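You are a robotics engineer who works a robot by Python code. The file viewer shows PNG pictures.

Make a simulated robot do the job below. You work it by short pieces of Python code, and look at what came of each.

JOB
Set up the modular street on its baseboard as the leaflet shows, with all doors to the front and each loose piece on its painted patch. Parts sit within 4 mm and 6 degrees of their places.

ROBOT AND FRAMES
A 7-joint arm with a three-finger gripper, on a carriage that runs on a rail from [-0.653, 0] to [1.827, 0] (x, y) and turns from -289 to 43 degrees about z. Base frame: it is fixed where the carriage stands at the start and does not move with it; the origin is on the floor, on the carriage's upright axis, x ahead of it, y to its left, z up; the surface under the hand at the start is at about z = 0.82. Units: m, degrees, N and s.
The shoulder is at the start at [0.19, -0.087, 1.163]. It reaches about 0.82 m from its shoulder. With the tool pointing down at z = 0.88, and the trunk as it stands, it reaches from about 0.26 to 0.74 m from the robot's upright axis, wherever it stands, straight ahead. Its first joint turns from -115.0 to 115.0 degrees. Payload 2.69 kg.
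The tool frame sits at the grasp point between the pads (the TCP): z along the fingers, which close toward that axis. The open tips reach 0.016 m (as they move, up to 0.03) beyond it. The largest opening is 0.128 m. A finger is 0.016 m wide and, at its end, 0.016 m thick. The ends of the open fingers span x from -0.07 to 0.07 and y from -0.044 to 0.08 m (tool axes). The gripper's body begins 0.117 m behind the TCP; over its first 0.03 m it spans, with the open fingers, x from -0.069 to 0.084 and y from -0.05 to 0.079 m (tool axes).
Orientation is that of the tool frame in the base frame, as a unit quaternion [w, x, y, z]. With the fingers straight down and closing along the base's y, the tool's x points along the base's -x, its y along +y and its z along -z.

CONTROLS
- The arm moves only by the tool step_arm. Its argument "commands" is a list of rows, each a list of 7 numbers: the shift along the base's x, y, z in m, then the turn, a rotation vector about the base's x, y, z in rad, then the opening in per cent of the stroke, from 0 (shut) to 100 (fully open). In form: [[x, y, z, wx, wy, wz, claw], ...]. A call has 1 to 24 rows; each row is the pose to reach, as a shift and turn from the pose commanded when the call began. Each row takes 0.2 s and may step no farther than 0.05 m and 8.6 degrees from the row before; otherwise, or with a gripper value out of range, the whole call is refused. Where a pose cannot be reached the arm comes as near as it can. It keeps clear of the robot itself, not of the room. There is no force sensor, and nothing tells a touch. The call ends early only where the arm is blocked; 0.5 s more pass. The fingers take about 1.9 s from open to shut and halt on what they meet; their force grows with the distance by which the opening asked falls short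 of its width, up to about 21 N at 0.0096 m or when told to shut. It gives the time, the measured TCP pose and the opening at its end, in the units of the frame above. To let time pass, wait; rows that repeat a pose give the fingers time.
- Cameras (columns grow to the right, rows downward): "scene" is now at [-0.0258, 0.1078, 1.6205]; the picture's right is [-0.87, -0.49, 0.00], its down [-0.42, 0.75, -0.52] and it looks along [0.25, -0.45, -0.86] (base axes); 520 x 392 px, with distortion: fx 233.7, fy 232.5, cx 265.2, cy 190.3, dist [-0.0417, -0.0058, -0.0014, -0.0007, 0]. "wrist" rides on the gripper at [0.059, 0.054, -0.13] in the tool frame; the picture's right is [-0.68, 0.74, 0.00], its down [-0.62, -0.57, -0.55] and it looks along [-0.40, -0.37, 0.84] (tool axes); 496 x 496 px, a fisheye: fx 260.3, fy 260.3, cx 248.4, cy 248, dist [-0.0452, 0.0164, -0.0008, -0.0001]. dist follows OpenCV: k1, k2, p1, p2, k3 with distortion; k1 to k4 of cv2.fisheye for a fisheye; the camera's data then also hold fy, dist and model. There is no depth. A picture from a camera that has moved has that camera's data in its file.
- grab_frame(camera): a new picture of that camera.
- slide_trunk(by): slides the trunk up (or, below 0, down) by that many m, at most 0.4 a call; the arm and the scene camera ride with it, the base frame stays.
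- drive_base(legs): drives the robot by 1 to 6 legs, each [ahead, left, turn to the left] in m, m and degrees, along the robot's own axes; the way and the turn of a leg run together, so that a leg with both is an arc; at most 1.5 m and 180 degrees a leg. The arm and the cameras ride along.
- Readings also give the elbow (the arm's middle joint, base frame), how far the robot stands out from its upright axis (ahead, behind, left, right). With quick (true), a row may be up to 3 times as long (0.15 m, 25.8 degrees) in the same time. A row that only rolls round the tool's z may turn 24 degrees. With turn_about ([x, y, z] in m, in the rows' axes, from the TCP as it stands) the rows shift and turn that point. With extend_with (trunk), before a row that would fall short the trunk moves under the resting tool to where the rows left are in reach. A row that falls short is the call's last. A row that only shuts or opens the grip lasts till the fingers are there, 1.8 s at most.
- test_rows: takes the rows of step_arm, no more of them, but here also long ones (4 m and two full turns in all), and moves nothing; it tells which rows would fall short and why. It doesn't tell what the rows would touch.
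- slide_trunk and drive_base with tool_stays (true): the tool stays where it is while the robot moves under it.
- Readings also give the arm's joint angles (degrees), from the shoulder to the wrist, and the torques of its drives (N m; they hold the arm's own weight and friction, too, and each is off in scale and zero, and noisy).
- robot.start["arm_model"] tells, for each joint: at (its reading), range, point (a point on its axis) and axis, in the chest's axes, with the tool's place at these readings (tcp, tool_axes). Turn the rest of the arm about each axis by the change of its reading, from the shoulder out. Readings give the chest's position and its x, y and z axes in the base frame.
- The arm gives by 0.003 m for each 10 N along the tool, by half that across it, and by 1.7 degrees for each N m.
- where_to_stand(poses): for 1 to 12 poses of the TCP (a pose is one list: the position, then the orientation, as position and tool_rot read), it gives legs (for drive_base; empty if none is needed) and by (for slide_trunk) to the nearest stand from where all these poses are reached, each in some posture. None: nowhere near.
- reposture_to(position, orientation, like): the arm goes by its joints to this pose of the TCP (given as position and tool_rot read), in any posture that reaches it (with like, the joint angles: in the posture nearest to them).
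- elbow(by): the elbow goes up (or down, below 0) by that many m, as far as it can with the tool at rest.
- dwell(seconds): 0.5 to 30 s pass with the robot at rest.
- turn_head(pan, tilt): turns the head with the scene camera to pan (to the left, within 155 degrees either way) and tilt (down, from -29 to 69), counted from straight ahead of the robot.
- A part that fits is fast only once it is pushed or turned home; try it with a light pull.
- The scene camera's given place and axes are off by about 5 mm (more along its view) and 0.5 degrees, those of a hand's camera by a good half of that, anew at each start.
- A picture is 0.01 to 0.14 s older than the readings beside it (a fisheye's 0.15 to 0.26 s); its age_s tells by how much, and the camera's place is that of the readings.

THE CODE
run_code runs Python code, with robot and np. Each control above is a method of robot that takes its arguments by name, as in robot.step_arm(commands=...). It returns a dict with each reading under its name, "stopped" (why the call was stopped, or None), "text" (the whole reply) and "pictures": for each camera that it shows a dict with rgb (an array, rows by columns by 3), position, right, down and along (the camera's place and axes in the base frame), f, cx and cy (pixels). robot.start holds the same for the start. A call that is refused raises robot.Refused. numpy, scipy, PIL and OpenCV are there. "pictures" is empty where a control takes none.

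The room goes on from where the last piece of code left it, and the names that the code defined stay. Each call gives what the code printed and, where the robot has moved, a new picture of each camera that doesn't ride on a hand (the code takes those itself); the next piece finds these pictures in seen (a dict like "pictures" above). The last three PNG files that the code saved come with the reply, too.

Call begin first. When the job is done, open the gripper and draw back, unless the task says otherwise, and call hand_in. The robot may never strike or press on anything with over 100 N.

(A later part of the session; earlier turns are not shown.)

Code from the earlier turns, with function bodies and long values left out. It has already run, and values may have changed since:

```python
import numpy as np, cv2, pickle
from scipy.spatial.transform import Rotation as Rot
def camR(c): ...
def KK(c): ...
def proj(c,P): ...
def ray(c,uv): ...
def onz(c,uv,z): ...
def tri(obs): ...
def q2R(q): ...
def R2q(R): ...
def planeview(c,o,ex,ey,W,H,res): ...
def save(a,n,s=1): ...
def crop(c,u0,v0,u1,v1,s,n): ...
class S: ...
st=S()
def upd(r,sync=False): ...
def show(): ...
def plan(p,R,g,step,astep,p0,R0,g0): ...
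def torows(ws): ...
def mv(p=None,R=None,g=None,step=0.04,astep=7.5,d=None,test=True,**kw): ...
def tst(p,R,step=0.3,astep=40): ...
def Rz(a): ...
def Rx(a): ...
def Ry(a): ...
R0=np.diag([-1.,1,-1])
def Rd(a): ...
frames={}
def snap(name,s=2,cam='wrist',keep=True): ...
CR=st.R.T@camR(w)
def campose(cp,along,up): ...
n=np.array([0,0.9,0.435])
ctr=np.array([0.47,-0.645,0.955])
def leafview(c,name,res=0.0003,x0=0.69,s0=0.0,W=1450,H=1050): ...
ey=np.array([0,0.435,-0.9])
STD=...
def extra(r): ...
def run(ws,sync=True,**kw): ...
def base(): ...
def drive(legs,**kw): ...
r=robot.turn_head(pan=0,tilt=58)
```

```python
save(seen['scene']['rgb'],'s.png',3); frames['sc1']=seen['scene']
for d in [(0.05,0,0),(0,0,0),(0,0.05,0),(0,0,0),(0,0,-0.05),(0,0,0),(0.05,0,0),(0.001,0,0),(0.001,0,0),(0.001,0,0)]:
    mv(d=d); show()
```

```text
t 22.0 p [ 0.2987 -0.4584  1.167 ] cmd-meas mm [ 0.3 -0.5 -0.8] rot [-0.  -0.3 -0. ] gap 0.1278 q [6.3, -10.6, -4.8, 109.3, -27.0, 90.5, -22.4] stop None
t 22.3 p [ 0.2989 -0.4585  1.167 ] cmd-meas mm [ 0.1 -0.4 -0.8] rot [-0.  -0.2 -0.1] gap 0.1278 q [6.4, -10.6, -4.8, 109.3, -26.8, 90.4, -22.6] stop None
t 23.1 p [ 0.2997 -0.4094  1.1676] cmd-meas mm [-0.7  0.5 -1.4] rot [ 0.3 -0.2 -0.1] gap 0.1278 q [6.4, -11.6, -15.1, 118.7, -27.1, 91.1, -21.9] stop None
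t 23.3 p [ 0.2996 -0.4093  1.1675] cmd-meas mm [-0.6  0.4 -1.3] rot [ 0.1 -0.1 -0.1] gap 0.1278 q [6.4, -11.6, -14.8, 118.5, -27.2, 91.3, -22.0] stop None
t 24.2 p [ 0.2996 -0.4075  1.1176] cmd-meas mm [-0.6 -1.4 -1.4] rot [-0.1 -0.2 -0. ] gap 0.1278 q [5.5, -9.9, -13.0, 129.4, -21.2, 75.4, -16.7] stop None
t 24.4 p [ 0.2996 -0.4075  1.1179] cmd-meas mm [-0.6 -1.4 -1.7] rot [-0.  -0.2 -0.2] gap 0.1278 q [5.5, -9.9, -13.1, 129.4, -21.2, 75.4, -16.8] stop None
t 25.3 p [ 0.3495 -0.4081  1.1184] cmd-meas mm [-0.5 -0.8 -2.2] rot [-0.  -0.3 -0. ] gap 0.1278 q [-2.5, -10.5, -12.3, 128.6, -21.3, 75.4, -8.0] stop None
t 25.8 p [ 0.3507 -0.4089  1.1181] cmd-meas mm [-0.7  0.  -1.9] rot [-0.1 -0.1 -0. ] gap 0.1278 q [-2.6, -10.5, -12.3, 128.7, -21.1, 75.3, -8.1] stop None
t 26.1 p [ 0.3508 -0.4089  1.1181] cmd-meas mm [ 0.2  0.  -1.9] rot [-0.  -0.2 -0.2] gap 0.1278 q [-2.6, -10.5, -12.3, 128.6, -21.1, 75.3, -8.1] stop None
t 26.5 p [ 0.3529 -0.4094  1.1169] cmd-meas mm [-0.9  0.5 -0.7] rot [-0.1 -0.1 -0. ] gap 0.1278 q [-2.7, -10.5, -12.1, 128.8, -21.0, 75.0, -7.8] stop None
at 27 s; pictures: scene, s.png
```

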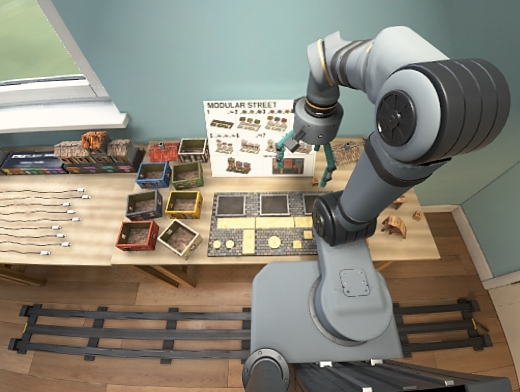

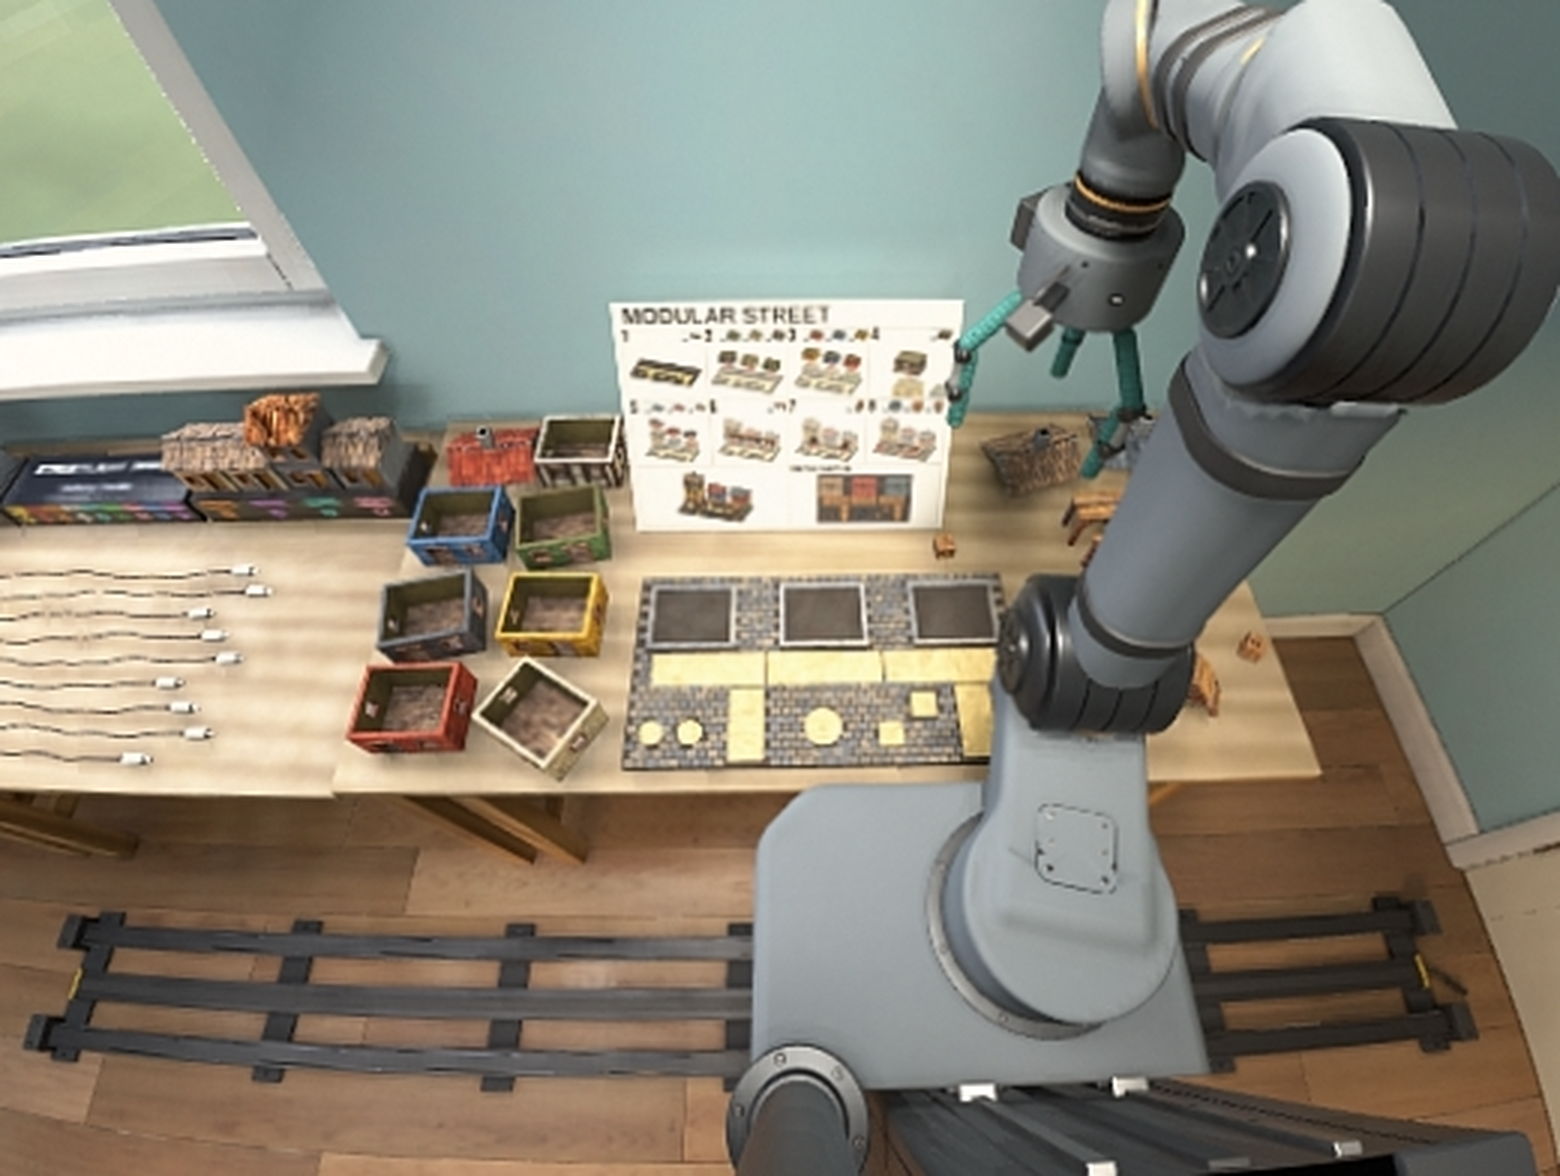

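```python
def settle(): 
    r=robot.dwell(seconds=0.5); upd(r)
poses=[((0.35,-0.40,1.02),-90),((0.50,-0.38,1.02),-90),((0.60,-0.37,0.97),-45),((0.55,-0.36,0.93),0),((0.45,-0.40,0.97),30),((0.32,-0.40,0.95),0),((0.27,-0.40,0.93),-60),((0.27,-0.40,0.97),-135),((0.42,-0.38,0.93),-160),((0.55,-0.36,0.95),-200),((0.58,-0.36,1.03),-150),((0.43,-0.38,0.93),-90)]
for i,(p,a) in enumerate(poses):
    mv(p,Rd(a),astep=8); settle(); show(); snap('cal%d'%i,0)
def sheet(names,n,cols=3,s=1):
    ims=[frames[k]['rgb'] for k in names]
    while len(ims)%cols: ims.append(np.zeros_like(ims[0]))
    save(np.vstack([np.hstack(ims[i:i+cols]) for i in range(0,len(ims),cols)]),n,s)
sheet(['cal%d'%i for i in range(12)],'a.png',4)
```

```text
t 28.1 p [ 0.3495 -0.3991  1.021 ] cmd-meas mm [ 0.5 -0.9 -1. ] rot [-0.1 -0.2 -0.2] gap 0.1278 q [-1.5, -12.9, -2.4, 146.5, -11.1, 41.9, 3.2] stop None
t 29.9 p [ 0.4998 -0.3811  1.0211] cmd-meas mm [ 0.2  1.1 -1.1] rot [ 0.  -0.2 -0.1] gap 0.1278 q [-23.7, -14.3, 4.1, 138.8, -11.2, 43.2, 26.4] stop None
t 32.1 p [ 0.5998 -0.3705  0.9716] cmd-meas mm [ 0.2  0.5 -1.6] rot [-0.1  0.1  0.2] gap 0.1278 q [-28.2, -24.6, 21.5, 128.8, -8.5, 34.4, -1.5] stop None
t 34.1 p [ 0.5504 -0.3617  0.9324] cmd-meas mm [-0.4  1.7 -2.4] rot [0.1 0.2 0.1] gap 0.1278 q [-18.2, -35.1, 25.3, 139.1, -4.3, 17.8, -41.7] stop None
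t 36.1 p [ 0.4513 -0.3985  0.9725] cmd-meas mm [-1.3 -1.5 -2.5] rot [ 0.3 -0.1 -0.1] gap 0.1278 q [3.2, -44.6, 15.7, 139.5, -7.6, 28.5, -86.0] stop None
t 37.8 p [ 0.3198 -0.3988  0.9514] cmd-meas mm [ 0.2 -1.2 -1.4] rot [ 0.1  0.1 -0.1] gap 0.1278 q [36.9, -65.1, 20.0, 140.7, -5.3, 22.2, -68.2] stop None
t 40.4 p [ 0.27   -0.3984  0.9302] cmd-meas mm [ 0.  -1.6 -0.2] rot [ 0.1 -0.1  0. ] gap 0.1278 q [53.0, -74.4, 26.8, 136.0, -5.0, 19.8, -13.8] stop None
t 43.2 p [ 0.27   -0.4001  0.97  ] cmd-meas mm [0.  0.1 0. ] rot [ 0.1  0.  -0.3] gap 0.1278 q [48.6, -69.1, 17.6, 137.2, -7.3, 29.0, 57.6] stop None
t 44.9 p [ 0.4199 -0.3801  0.9315] cmd-meas mm [ 0.1  0.1 -1.5] rot [-0.   0.2 -0.1] gap 0.1278 q [31.8, -79.2, 27.9, 132.8, -5.3, 22.2, 111.1] stop None
t 47.1 p [ 0.5497 -0.3606  0.9504] cmd-meas mm [ 0.3  0.6 -0.4] rot [ 0.  -0.  -0.2] gap 0.1278 q [20.1, -83.5, 33.2, 114.5, -9.6, 37.4, 163.3] stop None
t 49.5 p [ 0.5803 -0.3608  1.0304] cmd-meas mm [-0.3  0.8 -0.4] rot [0.2 0.2 0.2] gap 0.1278 q [11.9, -77.0, 23.3, 108.1, -15.2, 56.6, 110.0] stop None
t 52.0 p [ 0.4299 -0.3798  0.9313] cmd-meas mm [ 0.1 -0.2 -1.3] rot [-0. -0.  0.] gap 0.1278 q [32.5, -81.4, 29.9, 130.6, -5.7, 22.5, 43.0] stop None
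at 52 s; pictures: scene, a.png
```

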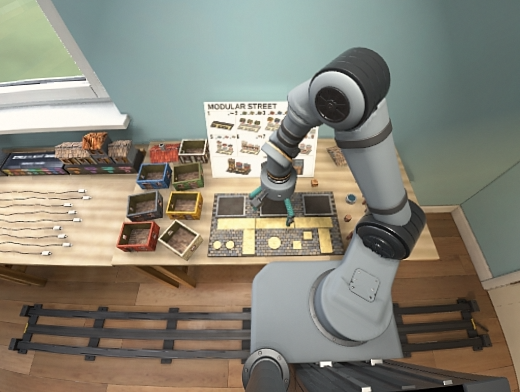

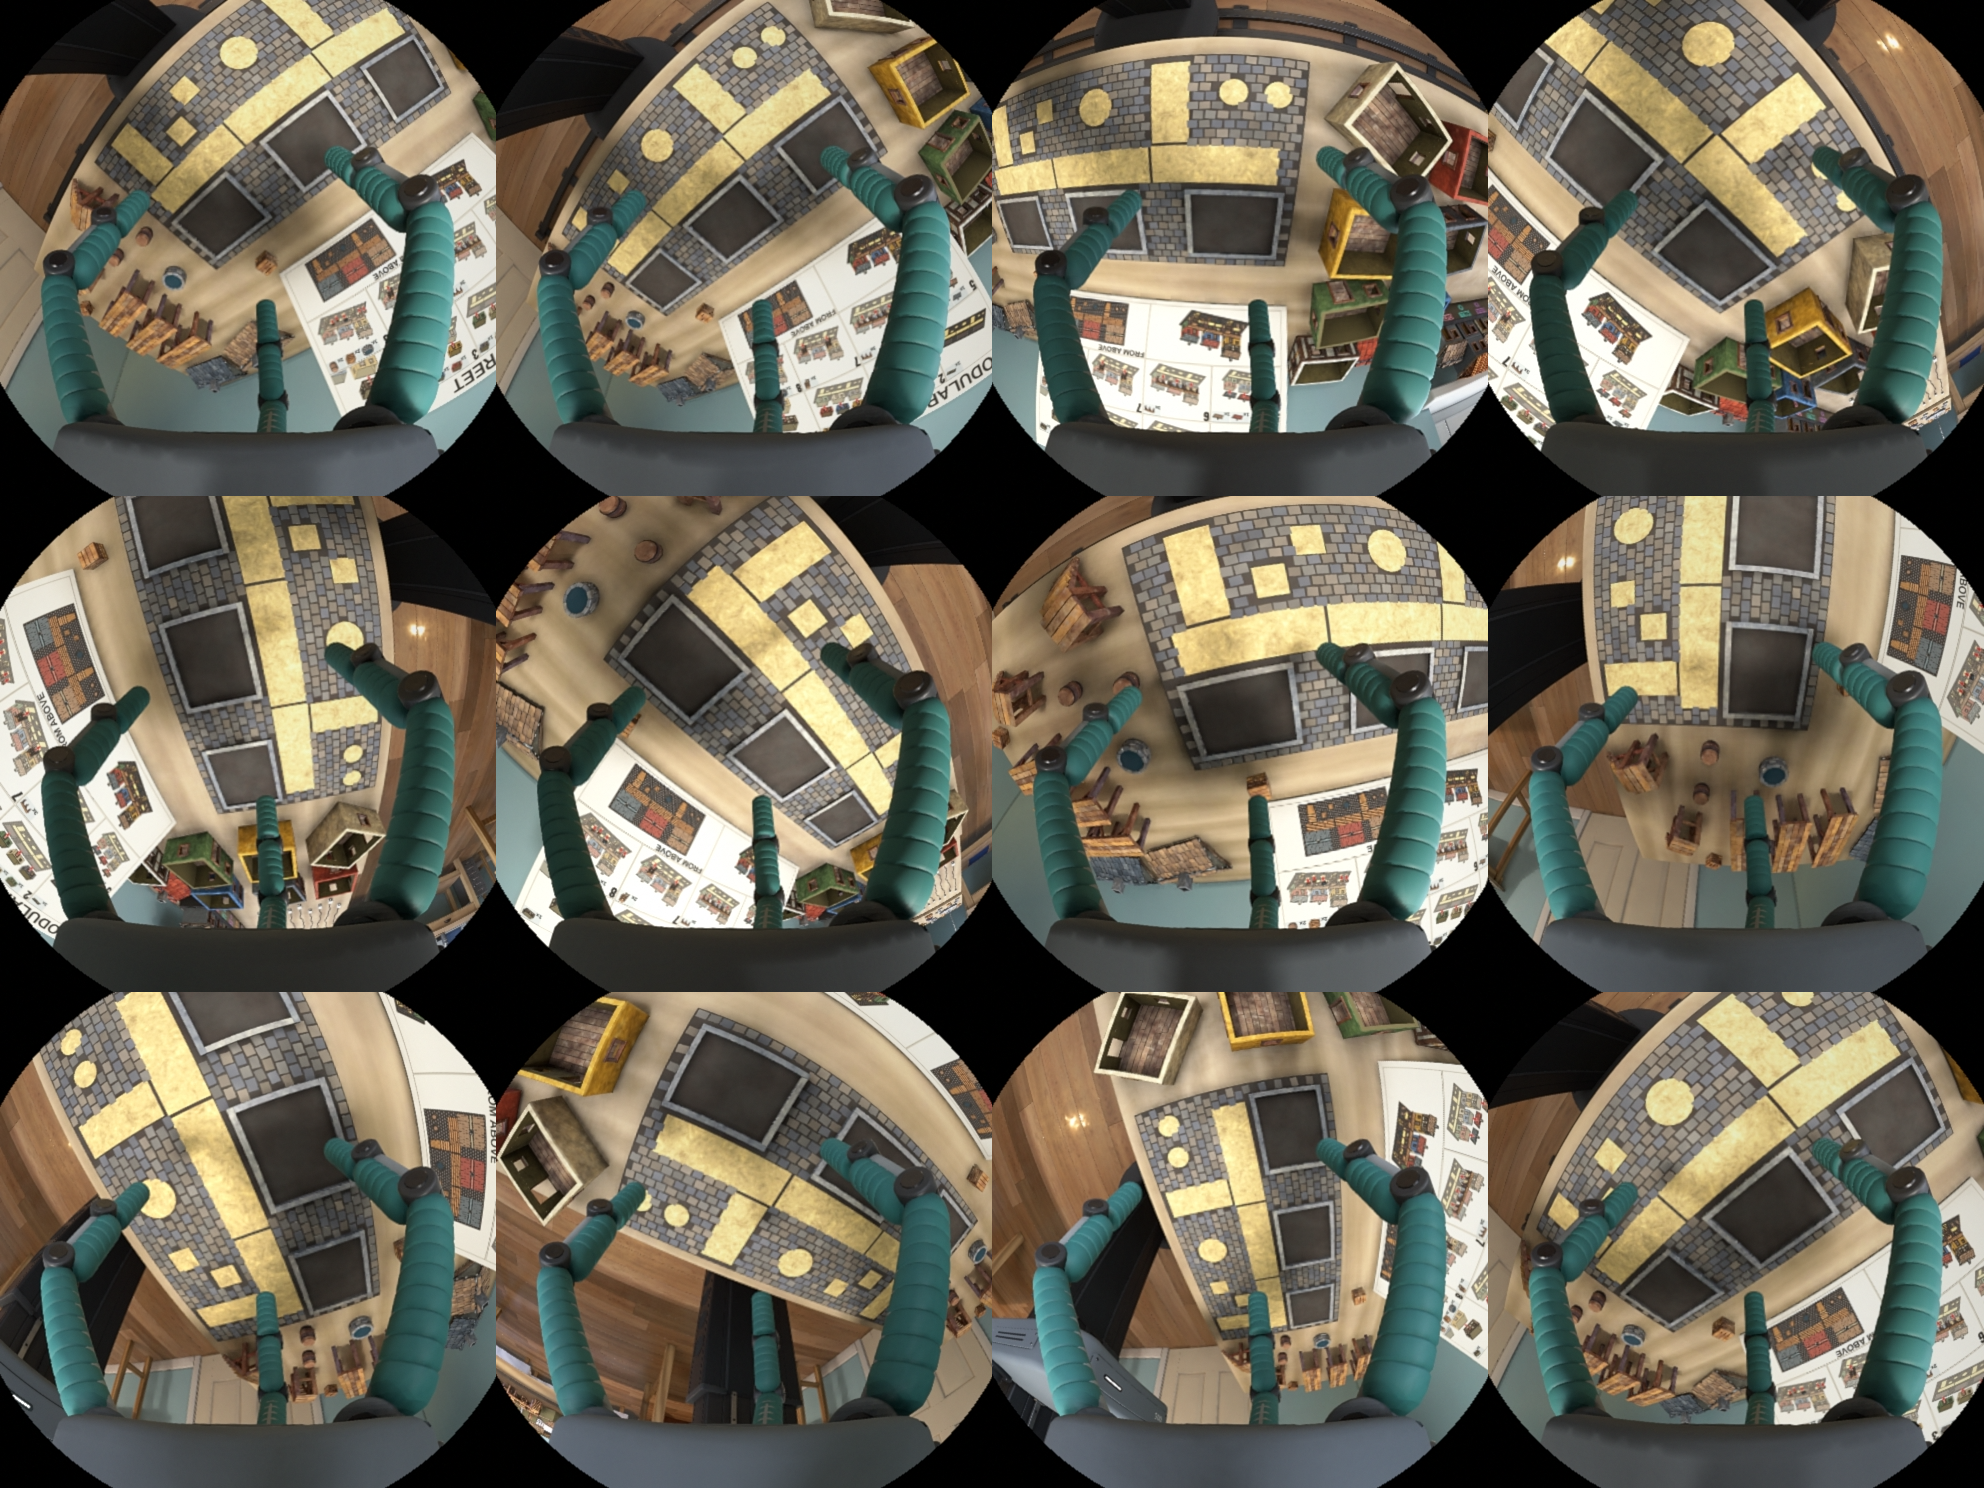

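```python
names=['cal%d'%i for i in range(12)]
for k in names:
    c=frames[k]; print(k,(c['tR'].T@(c['position']-c['tp']))*1e3, np.degrees(Rot.from_matrix((c['tR'].T@camR(c))@CR.T).as_rotvec()))
stack=np.array([frames[k]['rgb'] for k in names]).astype(float)
med=np.median(stack,0); 
mask=np.zeros((496,496),np.uint8); cv2.circle(mask,(248,248),272,255,-1)
for poly in [[(150,195),(130,185),(85,208),(40,250),(38,300),(58,420),(120,430),(85,295),(120,250),(152,212)],[(320,150),(345,140),(380,145),(442,175),(458,220),(456,330),(435,430),(330,430),(368,395),(390,320),(402,235),(345,200)],[(252,296),(280,296),(292,400),(292,440),(254,440)],[(30,420),(460,415),(460,496),(30,496)]]:
    cv2.fillPoly(mask,[np.array(poly)],0)
mask=cv2.erode(mask,np.ones((5,5),np.uint8)); GM=mask
X0,Y0,RES,BW,BH=0.69,-0.52,0.0005,1020,620   # map: columns toward -x, rows toward +y (as seen from the robot)
def ortho(c,z,x0=X0,y0=Y0,W=BW,H=BH,res=RES,m=None):
    j,i=np.meshgrid(np.arange(W),np.arange(H)); P=np.c_[x0-res*j.ravel(),y0+res*i.ravel(),np.full(W*H,z)]
    uv=proj(c,P).astype(np.float32); u=uv[:,0].reshape(H,W);v=uv[:,1].reshape(H,W)
    im=cv2.remap(c['rgb'],u,v,cv2.INTER_CUBIC)
    mm=cv2.remap(GM if m is None else m,u,v,cv2.INTER_NEAREST)>0
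    D=P-c['position']; d=np.linalg.norm(D,axis=1); wt=((-D[:,2]/d)/d**2).reshape(H,W)
    return im,mm,wt
O=[ortho(frames[k],0.828) for k in names]
save(np.vstack([np.hstack([O[i][0]*O[i][1][...,None],O[i+1][0]*O[i+1][1][...,None]]) for i in (0,3,7)]),'a.png')
```

```text
cal0 [  59.6316   54.9061 -132.6495] [-0.0605 -0.0619 -0.0164]
cal1 [  59.1229   54.4145 -130.6542] [-0.0978  0.1182  0.0601]
cal2 [  58.6466   54.3939 -130.4215] [-0.1195  0.0206 -0.0427]
cal3 [  58.5925   55.4231 -129.8464] [-0.1878  0.0252  0.0272]
cal4 [  60.5991   53.0035 -131.0985] [-0.0371 -0.1059  0.0748]
cal5 [  59.8283   54.5576 -131.3293] [-0.1773 -0.1465 -0.0543]
cal6 [  57.9495   53.9713 -132.3517] [-0.1306  0.0411  0.0901]
cal7 [  59.9475   54.3521 -131.7461] [-0.12   -0.0003  0.1068]
cal8 [  60.0934   54.8658 -130.6261] [-0.0927 -0.1032  0.1319]
cal9 [  59.9449   52.8096 -131.3   ] [-0.1107  0.0393  0.1214]
cal10 [  58.4909   54.3971 -131.2101] [-0.0014 -0.1097  0.0624]
cal11 [  58.6   54.5 -131.9] [-0.0211 -0.0354  0.1722]
at 52 s; pictures: none, as the robot has not moved
```

View /workdir/runs/start0/a.png

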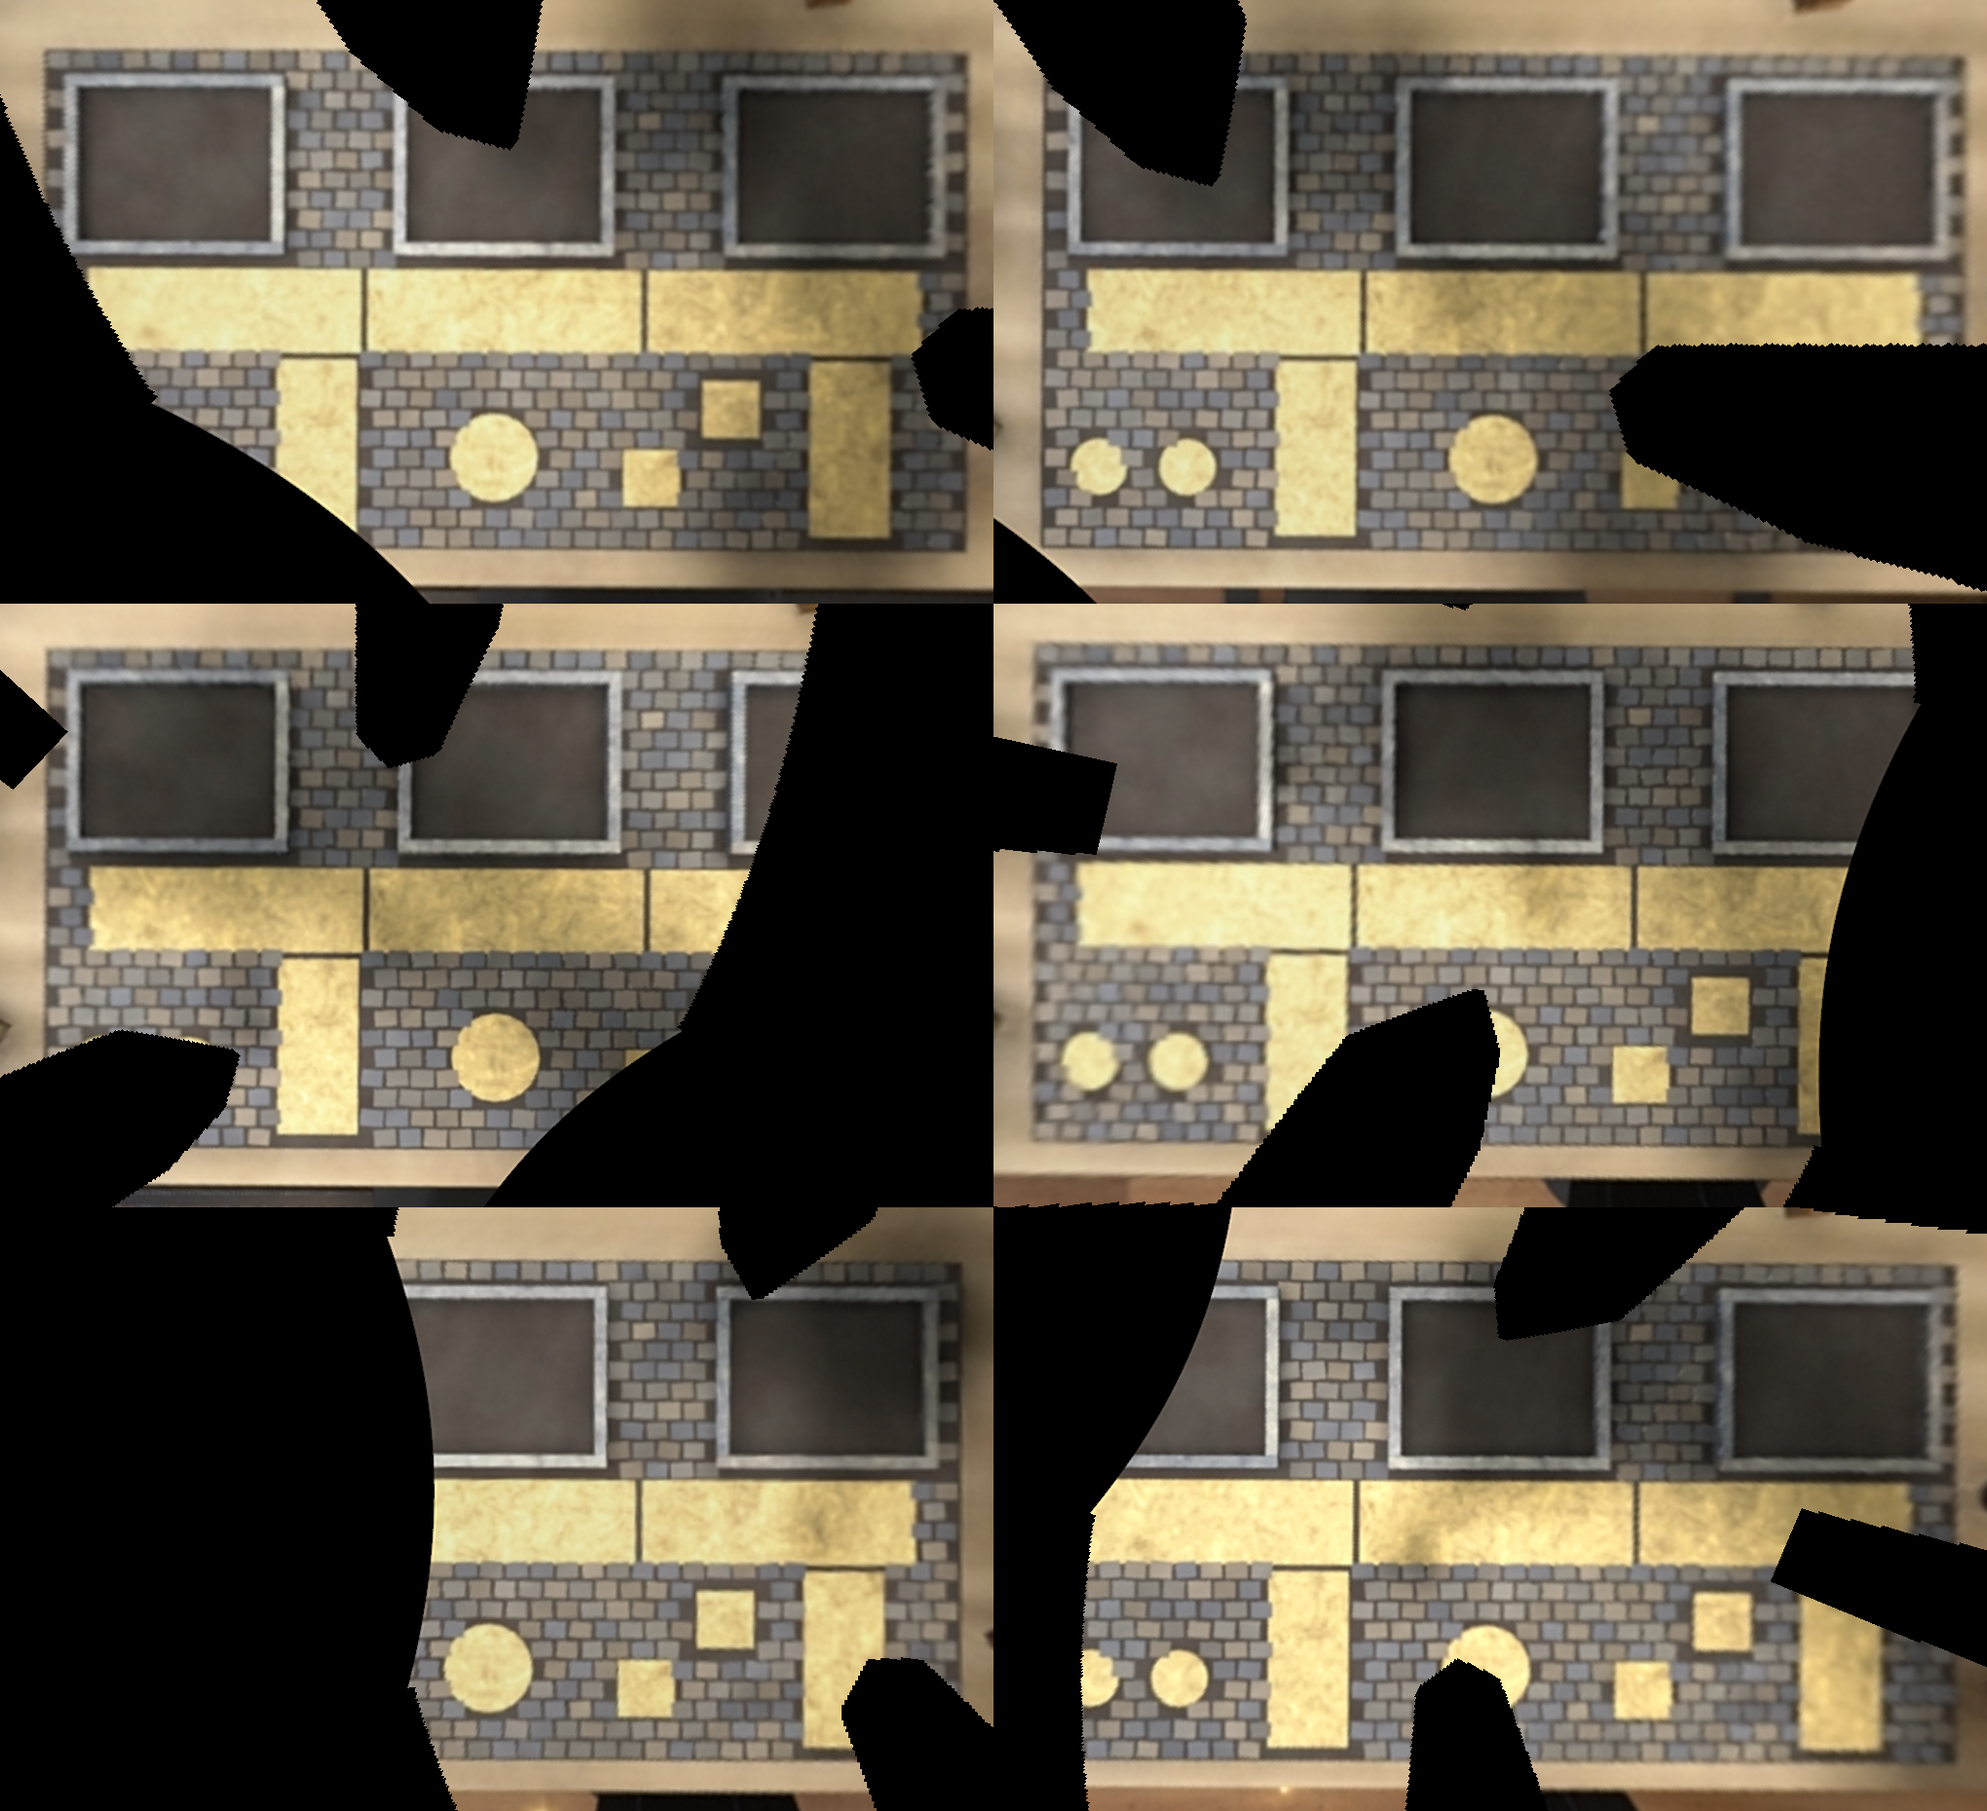

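```python
from scipy.optimize import least_squares
from scipy.sparse import lil_matrix
def hp(im):
    g=cv2.cvtColor(im,cv2.COLOR_RGB2GRAY).astype(np.float32); g=np.log(g+10)
    return cv2.GaussianBlur(g,(0,0),1.2)-cv2.GaussianBlur(g,(0,0),10)
def subpix(r):
    i,j=np.unravel_index(np.argmax(r),r.shape)
    if i in(0,r.shape[0]-1) or j in (0,r.shape[1]-1): return None
    dx=0.5*(r[i,j-1]-r[i,j+1])/(r[i,j-1]-2*r[i,j]+r[i,j+1]); dy=0.5*(r[i-1,j]-r[i+1,j])/(r[i-1,j]-2*r[i,j]+r[i+1,j])
    return j+dx,i+dy,r[i,j]
def m2w(j,i,z): return np.array([X0-RES*j,Y0+RES*i,z])
grid=[(j,i) for j in range(85,970,40) for i in (375,415,455,495,530)]+[(j,i) for j in (335,365,675,705) for i in (90,130,170,210,250)]+[(375,315),(660,315),(85,300),(955,300)]
def matches(cams,z,sr,h=22):
    O=[ortho(c,z) for c in cams]; H=[hp(o[0]) for o in O]; obs=[];pts=[]
    for (j,i) in grid:
        ok=[k for k in range(len(cams)) if O[k][1][i-h-4:i+h+5,j-h-4:j+h+5].all() and O[k][2][i,j]>3.0]
        if len(ok)<3: continue
        ref=max(ok,key=lambda k:O[k][2][i,j]); T=H[ref][i-h:i+h+1,j-h:j+h+1]
        ev=np.linalg.eigvalsh(np.cov(np.array([g.ravel() for g in np.gradient(T)])))
        if ev[0]<0.00008: continue
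        oo=[]
        for k in ok:
            s=subpix(cv2.matchTemplate(H[k][i-h-sr:i+h+sr+1,j-h-sr:j+h+sr+1],T,cv2.TM_CCOEFF_NORMED))
            if s and s[2]>0.7: oo.append((k,len(pts),proj(cams[k],m2w(j+s[0]-sr,i+s[1]-sr,z))[0]))
        if len(oo)>=3: obs+=oo; pts.append(m2w(j,i,z))
    return obs,np.array(pts)
# nominal mount: mean of the given camera pose in the tool frame
CAMP0=np.mean([frames[k]['tR'].T@(frames[k]['position']-frames[k]['tp']) for k in names],0)
CR0=Rot.from_matrix([frames[k]['tR'].T@camR(frames[k]) for k in names]).mean().as_matrix()
def toolpose(c):
    R2=camR(c)@CR0.T; R=Rot.from_matrix([R2,c['tR']]).mean().as_matrix()
    return 0.5*(c['tp']+c['position']-R@CAMP0),R
def mkcam(c,p,R):
    d=dict(c); d['position']=p; d['right'],d['down'],d['along']=R.T; return d
def camof(c,he,e=np.zeros(6)):
    p,R=toolpose(c); R=Rot.from_rotvec(e[3:]).as_matrix()@R; p=p+e[:3]
    return mkcam(c,p+R@(CAMP0+he[:3]),R@Rot.from_rotvec(he[3:6]).as_matrix()@CR0)
def BA(raw,obs,pts,x0=None):
    n=len(raw); ck=np.array([o[0] for o in obs]); pk=np.array([o[1] for o in obs]); uv=np.array([o[2] for o in obs])
    def f(x):
        he=x[:6];z=x[6];E=x[7:7+6*n].reshape(n,6);P=np.c_[x[7+6*n:].reshape(-1,2),np.full(len(pts),z)]
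        r=np.zeros((len(obs),2))
        for k in range(n):
            m=ck==k
            if m.any(): r[m]=proj(camof(raw[k],he,E[k]),P[pk[m]])-uv[m]
        return np.r_[r.ravel()/0.3,(E/np.array([.0005]*3+[.002]*3)).ravel(),he/np.array([.004]*3+[.007]*3)]
    x=np.r_[np.zeros(6),pts[0,2],np.zeros(6*n),pts[:,:2].ravel()]
    if x0 is not None: x[:7+6*n]=x0[:7+6*n]
    s=least_squares(f,x,loss='soft_l1',x_scale=0.001,max_nfev=25)
    r=f(s.x)[:2*len(obs)]*0.3; print('obs',len(obs),'med px',np.median(abs(r)),'rms',r.std())
    return s.x
raw=[frames[k] for k in names]
obs,pts=matches(raw,0.828,14); x=BA(raw,obs,pts); print(x[:7])
cams=[camof(raw[k],x[:6],x[7+6*k:13+6*k]) for k in range(12)]
obs,pts=matches(cams,x[6],5); x=BA(raw,obs,pts,x); print(x[:3]*1e3,np.degrees(x[3:6]),x[6])
E=x[7:7+72].reshape(12,6); print(np.c_[E[:,:3]*1e3,np.degrees(E[:,3:])].round(2))
cams=[camof(raw[k],x[:6],E[k]) for k in range(12)]; HE=x[:6].copy(); ZB=x[6]
```

```text
obs 985 med px 0.040235317305089786 rms 0.07090292048540364
[-0.0002  0.001   0.     -0.0021 -0.0039 -0.0057  0.8318]
obs 961 med px 0.038005602652489756 rms 0.06889559995753328
[-0.1852  0.9982  0.0389] [-0.1203 -0.2207 -0.3325] 0.8317922121349093
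[[-0.18  0.16 -0.07  0.   -0.01 -0.  ]
 [ 0.18  0.18 -0.    0.01 -0.11  0.05]
 [ 0.65 -0.12 -0.17  0.04  0.04  0.03]
 [-0.03  0.01 -0.31  0.    0.    0.06]
 [-0.15  0.1  -0.43 -0.02 -0.05  0.03]
 [ 0.13 -0.12 -0.   -0.04 -0.02 -0.06]
 [ 0.24 -0.03  0.67 -0.04  0.01 -0.11]
 [-0.27  0.21  0.18  0.02  0.   -0.11]
 [ 0.56 -0.34  0.24 -0.05 -0.01  0.  ]
 [ 0.07 -0.67  0.35 -0.    0.01  0.01]
 [-0.82  0.5   0.04  0.04 -0.02  0.07]
 [-0.46 -0.03 -0.35 -0.04 -0.01  0.02]]
at 52 s; pictures: none, as the robot has not moved
```

```python
mv((0.45,-0.40,1.0),Rd(-90))
tp=[((0.45,-0.42,0.97),Ry(30)@Rd(-90)),((0.42,-0.42,0.97),Ry(-30)@Rd(-70)),((0.42,-0.38,0.99),Rx(-28)@Rd(-120)),((0.45,-0.42,0.97),Rx(25)@Rd(-45)),((0.45,-0.42,0.97),Ry(30)@Rd(0)),((0.40,-0.42,0.97),Ry(-30)@Rd(-135))]
for i,(p,R) in enumerate(tp):
    mv(p,R,astep=8); settle(); show(); snap('cal%d'%(12+i),0)
mv((0.45,-0.40,1.0),Rd(-90))
names=['cal%d'%i for i in range(18)]; raw=[frames[k] for k in names]
cams=[camof(c,HE) for c in raw]
obs,pts=matches(cams,ZB,8); x=BA(raw,obs,pts); print(x[:3]*1e3,np.degrees(x[3:6]),x[6])
E=x[7:7+6*18].reshape(18,6); print(np.c_[E[:,:3]*1e3,np.degrees(E[:,3:])].round(2))
cams=[camof(raw[k],x[:6],E[k]) for k in range(18)]; HE=x[:6].copy(); ZB=x[6]
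O=[ortho(c,ZB) for c in cams]
Wt=[cv2.GaussianBlur(cv2.erode(o[1].astype(np.float32),np.ones((15,15))),(0,0),4)*o[1]*o[2]**2 for o in O]
MAP=(sum(o[0]*w_[...,None] for o,w_ in zip(O,Wt))/(sum(Wt)[...,None]+1e-9)).astype(np.uint8)
save(MAP,'map.png',1.8)
```

```text
t 54.5 p [ 0.45   -0.4197  0.9718] cmd-meas mm [ 0.  -0.3 -1.8] rot [ 0.1  0.1 -0. ] gap 0.1278 q [6.6, -63.4, 39.2, 106.9, -38.2, 71.4, 49.7] stop None
t 57.0 p [ 0.4211 -0.4198  0.971 ] cmd-meas mm [-1.1 -0.2 -1. ] rot [ 0.2 -0.   0.2] gap 0.1278 q [70.3, -93.2, 34.7, 117.7, 54.4, 35.8, -63.4] stop None
t 59.5 p [ 0.4194 -0.3794  0.9926] cmd-meas mm [ 0.6 -0.6 -2.6] rot [-0.1 -0.1  0.2] gap 0.1278 q [59.5, -126.4, 23.7, 131.8, 122.8, -32.7, -15.0] stop None
   >> out of reach, approached as far as the arm can: row 5 (row 5: joint 4, 5 at its end (1 is at the shoulder); short by 0.004 m and 6.0 degrees)
!! STOP None 0.036303994270603296 58.55779532792146
t: 61.0
position: [0.4297, -0.393, 0.9833]
tool_rot: [0.115, 0.724, 0.681, -0.012]
finger_gap: 0.1278
joint angles: [24.5, -73.1, 12.5, 147.3, 163.4, -8.9, -107.5]
joint torques: [1.4, -0.88, -8.93, -2.96, -0.03, 0.41, 0.19]
elbow: [0.3078, -0.2653, 1.4612]
out of reach, approached as far as the arm can: row 5 (row 5: joint 4, 5 at its end (1 is at the shoulder); short by 0.004 m and 6.0 degrees)
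joints allow a turn about the tool's z of: [280.0, -70.0]
trunk travel left (down, up): [-0.805, 0.185]
robot x, y, heading: [0.2992, 0.0004, -90.0]
stands out: [0.465, 0.218, 1.736, 1.165]
chest position: [0.3011, 0.0008, 1.1884]
chest axes: [[-0.0055, -1.0, 0.0004], [1.0, -0.0055, 0.0002], [-0.0002, 0.0004, 1.0]]
head pan, tilt: [-0.1, 58.0]
Traceback (most recent call last):
  File "code12", line 5, in <module>
    mv(p,R,astep=8); settle(); show(); snap('cal%d'%(12+i),0)
    ~~^^^^^^^^^^^^^
  File "code7", line 19, in run
    print('!! STOP',r['stopped'],err,ae); print(r['text']); upd(r,True); raise RuntimeError('stopped')
                                                                         ^^^^^^^^^^^^^^^^^^^^^^^^^^^^^
RuntimeError: stopped
at 61 s; pictures: scene
```

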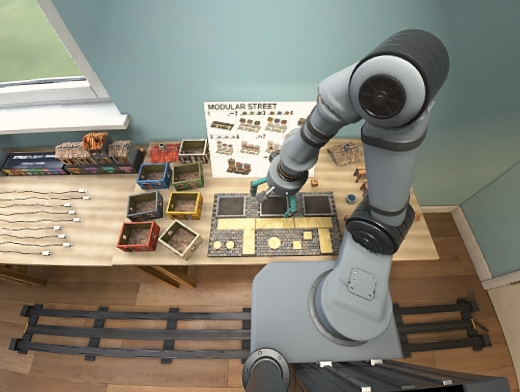

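```python
def repo(p,R,like):
    r=robot.reposture_to(position=[float(a) for a in p],orientation=R2q(R),like=like); upd(r,True); extra(r); show()
repo((0.43,-0.38,1.15),Rd(-90),[0,-25,0,110,-25,85,5])
names=['cal%d'%i for i in range(15)]; raw=[frames[k] for k in names]; N=15
cams=[camof(c,HE) for c in raw]
obs,pts=matches(cams,ZB,8); x=BA(raw,obs,pts); print(x[:3]*1e3,np.degrees(x[3:6]),x[6])
E=x[7:7+6*N].reshape(N,6); print(np.c_[E[:,:3]*1e3,np.degrees(E[:,3:])].round(2))
cams=[camof(raw[k],x[:6],E[k]) for k in range(N)]; HE=x[:6].copy(); ZB=x[6]
O=[ortho(c,ZB) for c in cams]
Wt=[cv2.GaussianBlur(cv2.erode(o[1].astype(np.float32),np.ones((15,15))),(0,0),4)*o[1]*o[2]**2 for o in O]
MAP=(sum(o[0]*w_[...,None] for o,w_ in zip(O,Wt))/(sum(Wt)[...,None]+1e-9)).astype(np.uint8)
save(MAP,'map.png',1.5)
```

```text
t 65.5 p [ 0.4296 -0.3797  1.1503] cmd-meas mm [0. 0. 0.] rot [0. 0. 0.] gap 0.1278 q [-1.3, -36.4, -11.9, 121.9, -23.8, 83.1, 13.8] stop None
obs 1209 med px 0.03997547889436248 rms 0.07224250425166381
[-0.0358  1.018  -1.2549] [-0.1318 -0.2473 -0.3225] 0.8331482521403721
[[-0.2   0.15  0.    0.01 -0.   -0.  ]
 [ 0.22  0.14  0.01  0.02 -0.09  0.05]
 [ 0.75 -0.22 -0.18  0.06  0.08  0.03]
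 [ 0.09 -0.01 -0.27 -0.01  0.02  0.06]
 [-0.05  0.15 -0.4  -0.05 -0.04  0.03]
 [ 0.21 -0.11 -0.02 -0.05 -0.02 -0.06]
 [ 0.24 -0.06  0.67 -0.03  0.01 -0.11]
 [-0.34  0.27  0.23  0.03 -0.   -0.12]
 [ 0.56 -0.28  0.31 -0.05 -0.01  0.01]
 [ 0.06 -0.57  0.36 -0.   -0.01  0.02]
 [-0.85  0.54  0.01  0.06 -0.02  0.08]
 [-0.47 -0.08 -0.31 -0.03  0.    0.02]
 [-0.14  0.26 -0.27 -0.05 -0.04  0.02]
 [-1.35  0.17  0.3  -0.05  0.02 -0.06]
 [ 0.49 -0.51 -0.23 -0.11 -0.08  0.04]]
at 65 s; pictures: scene, map.png
```

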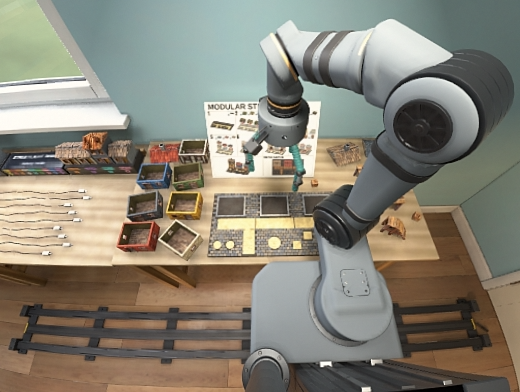

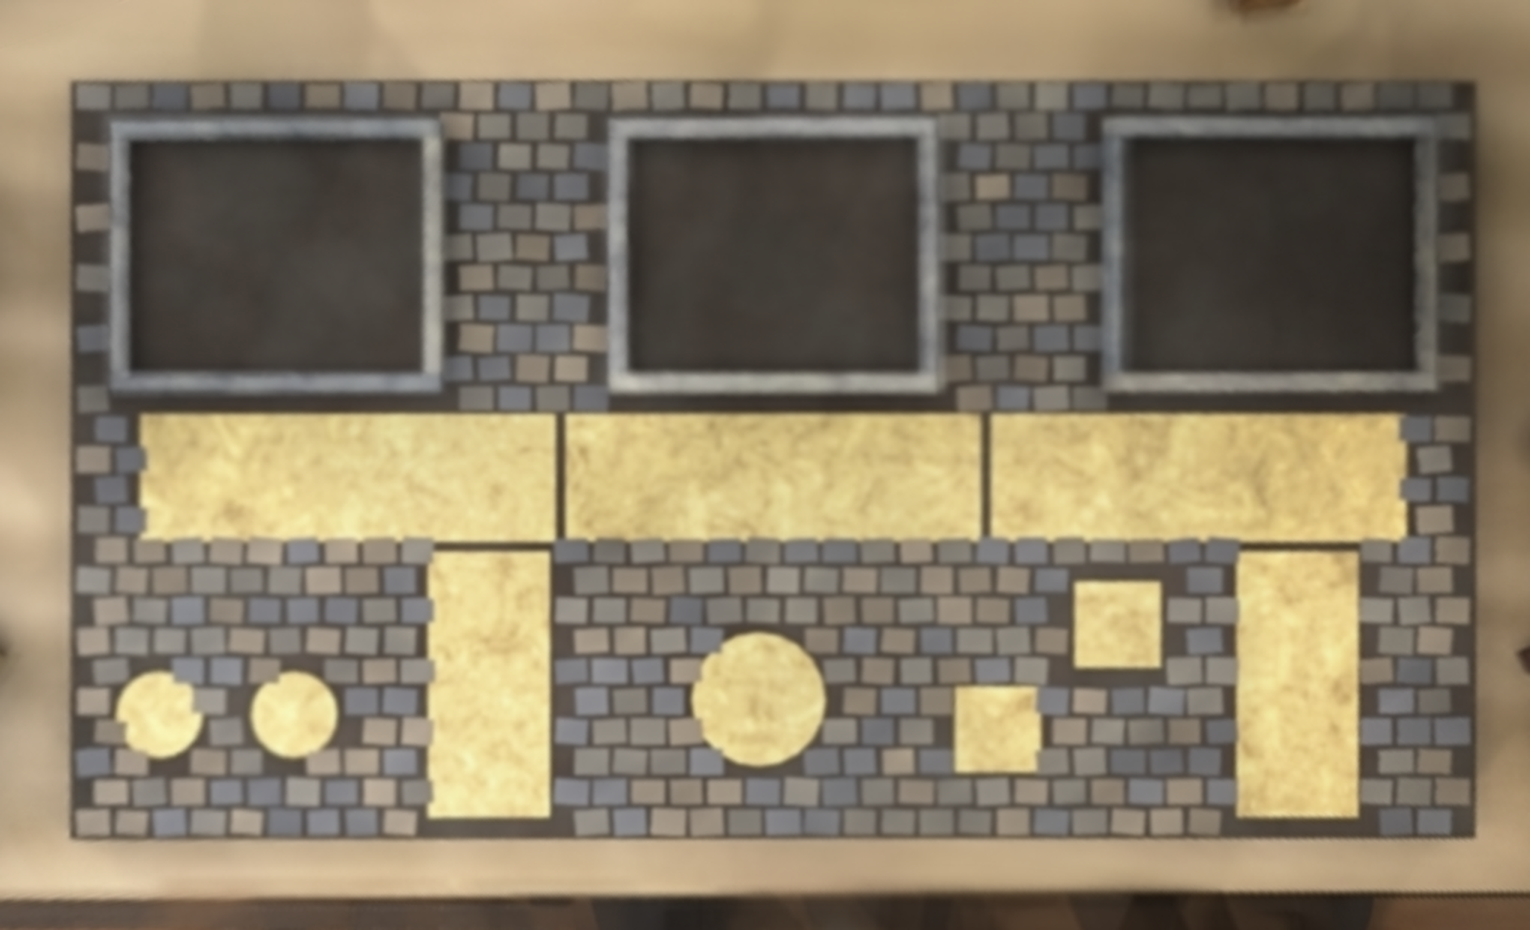

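```python
hsv=MAP.astype(float); yel=((hsv[...,0]+hsv[...,1])/2-hsv[...,2]>38)&(hsv[...,1]>135)
nl,lab,stats,cen=cv2.connectedComponentsWithStats(yel[60:555,50:980].astype(np.uint8),connectivity=4)
for s_,c_ in zip(stats,cen):
    if 1500<s_[4]<40000:
        j0,i0=s_[0]+50-.5,s_[1]+60-.5; a=m2w(j0,i0,0);b=m2w(j0+s_[2],i0+s_[3],0)
        print('x %.4f %.4f y %.4f %.4f'%(b[0],a[0],a[1],b[1]),'ctr',((a+b)/2)[:2],'size',abs(a-b)[:2]*1e3, m2w(c_[0]+50,c_[1]+60,0)[:2])
def cam(k): return camof(frames[k],HE)
def gox(x,**kw):
    d=x-base()[0]
    if abs(d)>0.01: drive([[0,d,0]],**kw)
gox(0.55)
vs=[((0.80,-0.40,1.02),-45),((0.92,-0.36,1.0),-45),((0.92,-0.40,1.02),-135),((0.80,-0.36,1.0),-200),((0.76,-0.42,1.02),20),((0.84,-0.52,1.02),-45)]
for i,(p,a) in enumerate(vs):
    mv(p,Rd(a),astep=8); settle(); show(); snap('sv%d'%i,0)
sheet(['sv%d'%i for i in range(6)],'a.png',3,1.3)
```

```text
x 0.5047 0.6437 y -0.3828 -0.3393 ctr [ 0.5742 -0.361 ] size [139.   43.5] [ 0.5734 -0.3611]
x 0.3627 0.5017 y -0.3828 -0.3393 ctr [ 0.4322 -0.361 ] size [139.   43.5] [ 0.4324 -0.3613]
x 0.2212 0.3602 y -0.3828 -0.3393 ctr [ 0.2907 -0.361 ] size [139.   43.5] [ 0.2911 -0.3611]
x 0.5067 0.5477 y -0.3367 -0.2473 ctr [ 0.5272 -0.292 ] size [41.  89.5] [ 0.527 -0.292]
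x 0.2367 0.2782 y -0.3367 -0.2478 ctr [ 0.2575 -0.2923] size [41.5 89. ] [ 0.2577 -0.292 ]
x 0.3032 0.3322 y -0.3267 -0.2973 ctr [ 0.3177 -0.312 ] size [29.  29.5] [ 0.3178 -0.3122]
x 0.4147 0.4597 y -0.3093 -0.2647 ctr [ 0.4372 -0.287 ] size [45.  44.5] [ 0.4373 -0.287 ]
x 0.6227 0.6517 y -0.2968 -0.2672 ctr [ 0.6372 -0.282 ] size [29.  29.5] [ 0.6375 -0.2817]
x 0.5777 0.6067 y -0.2968 -0.2672 ctr [ 0.5922 -0.282 ] size [29.  29.5] [ 0.5921 -0.2819]
x 0.3427 0.3722 y -0.2918 -0.2628 ctr [ 0.3575 -0.2772] size [29.5 29. ] [ 0.358  -0.2772]
base [0.5507, 0.0017, -90.2] None
t 69.3 p [ 0.7983 -0.3977  1.0205] cmd-meas mm [ 1.7 -2.3 -0.5] rot [-0.4  0.  -0.1] gap 0.1278 q [-8.4, -42.4, 16.2, 123.1, -12.0, 47.6, -7.0] stop None
t 71.1 p [ 0.9174 -0.3595  1.0004] cmd-meas mm [ 2.6 -0.5 -0.4] rot [-0.2  0.1  0. ] gap 0.1278 q [-21.8, -41.6, 27.4, 109.9, -12.6, 50.0, 4.9] stop None
t 74.6 p [ 0.9172 -0.3999  1.0202] cmd-meas mm [ 2.8 -0.1 -0.2] rot [0.  0.3 0.1] gap 0.1278 q [-28.9, -26.4, 26.3, 105.9, -14.7, 55.6, 85.6] stop None
t 77.3 p [ 0.7996 -0.3601  1.001 ] cmd-meas mm [ 0.4  0.1 -1. ] rot [ 0.2  0.1 -0.1] gap 0.1278 q [-29.4, -17.3, 10.6, 139.0, -9.1, 34.9, 147.7] stop None
   >> out of reach, approached as far as the arm can: row 9 (row 9: joint 1, 7 at its end (1 is at the shoulder); short by 0.002 m and 4.0 degrees)
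!! STOP None 0.037602526510860934 73.88846075189358
t: 79.8
position: [0.7781, -0.3885, 1.0103]
tool_rot: [0.0, 0.731, -0.683, 0.0]
finger_gap: 0.1278
joint angles: [-98.8, 86.9, 26.0, 102.8, -16.0, 59.9, 171.8]
joint torques: [0.98, -0.91, -14.36, -3.84, -0.02, -0.06, 0.21]
elbow: [0.7377, -0.1897, 1.4129]
out of reach, approached as far as the arm can: row 9 (row 9: joint 1, 7 at its end (1 is at the shoulder); short by 0.002 m and 4.0 degrees)
joints allow a turn about the tool's z of: [0.0, -350.0]
trunk travel left (down, up): [-0.806, 0.184]
robot x, y, heading: [0.551, 0.0017, -90.2]
stands out: [0.477, 0.219, 1.488, 1.413]
chest position: [0.5503, 0.0011, 1.1669]
chest axes: [[-0.0017, -1.0, 0.0003], [1.0, -0.0017, 0.0001], [-0.0001, 0.0003, 1.0]]
head pan, tilt: [-0.1, 58.0]
Traceback (most recent call last):
  File "code14", line 15, in <module>
    mv(p,Rd(a),astep=8); settle(); show(); snap('sv%d'%i,0)
    ~~^^^^^^^^^^^^^^^^^
  File "code7", line 19, in run
    print('!! STOP',r['stopped'],err,ae); print(r['text']); upd(r,True); raise RuntimeError('stopped')
                                                                         ^^^^^^^^^^^^^^^^^^^^^^^^^^^^^
RuntimeError: stopped
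at 80 s; pictures: scene
```

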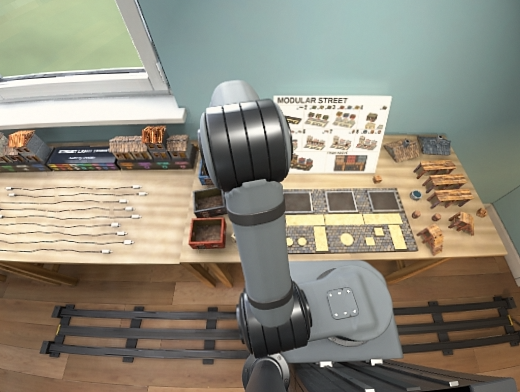

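```python
def yawof(R):
    M=R@R0.T; return np.degrees(np.arctan2(M[1,0]-M[0,1],M[0,0]+M[1,1]))
def curyaw():
    q=st.r['joint angles']; e=-(q[0]+q[1]+q[6])+base()[2]+q[4]; a=yawof(st.R); return a+360*round((e-a)/360)
def go(p=None,a=None,g=None,step=0.04,astep=8,d=None,T=None,**kw):
    p=st.p.copy() if p is None else np.array(p,float)
    if d is not None: p=p+np.array(d,float)
    a0=curyaw(); a=a0 if a is None else a; g=st.g if g is None else g
    T0=Rot.from_matrix(st.R@Rd(a0).T).as_rotvec(); T1=np.zeros(3) if T is None else Rot.from_matrix(T).as_rotvec()
    n=int(max(1,np.ceil(np.linalg.norm(p-st.p)/step),np.ceil((abs(a-a0)+np.degrees(np.linalg.norm(T1-T0)))/astep)))
    return run([(st.p+(p-st.p)*k/n,Rot.from_rotvec(T0+(T1-T0)*k/n).as_matrix()@Rd(a0+(a-a0)*k/n),g) for k in range(1,n+1)],**kw)
print(curyaw())
go(d=(0,0,0.08)); snap('svx',0)
go(a=-200); show()
repo((0.80,-0.42,1.10),Rd(-120),[-10,-30,10,120,-15,55,60]); print(curyaw())
vs=[((0.76,-0.42,1.02),20),((0.84,-0.52,1.02),-45),((0.93,-0.52,1.02),-110)]
for i,(p,a) in enumerate(vs):
    go(p,a); settle(); show(); snap('sv%d'%(4+i),0)
sheet(['sv%d'%i for i in range(7)],'a.png',4,1)
```

```text
-266.1115392481064
t 83.0 p [ 0.7787 -0.3869  1.091 ] cmd-meas mm [-0.6 -1.6 -0.7] rot [ 0.2 -0.  -0.1] gap 0.1278 q [-86.9, 73.9, 13.4, 101.8, -21.6, 76.3, 101.4] stop None
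t 86.1 p [ 0.8008 -0.42    1.099 ] cmd-meas mm [0. 0. 0.] rot [0. 0. 0.] gap 0.1278 q [-27.3, -11.7, 4.7, 111.2, -21.0, 75.6, 47.6] stop None
-119.99854443834528
t 90.6 p [ 0.7596 -0.4202  1.0208] cmd-meas mm [ 0.4  0.2 -0.8] rot [-0.3  0.2  0.1] gap 0.1278 q [-4.7, -39.3, 11.9, 122.9, -13.6, 52.7, -80.1] stop None
t 93.3 p [ 0.8389 -0.5218  1.021 ] cmd-meas mm [ 1.1  1.8 -1. ] rot [-0.  -0.1 -0.1] gap 0.1278 q [-17.3, -20.7, 31.1, 90.6, -18.8, 68.5, -25.9] stop None
t 96.0 p [ 0.9292 -0.5191  1.0213] cmd-meas mm [ 0.8 -0.9 -1.3] rot [ 0.1 -0.2 -0. ] gap 0.1278 q [-31.9, -10.6, 40.6, 73.0, -22.5, 78.5, 40.2] stop None
at 96 s; pictures: scene, a.png
```

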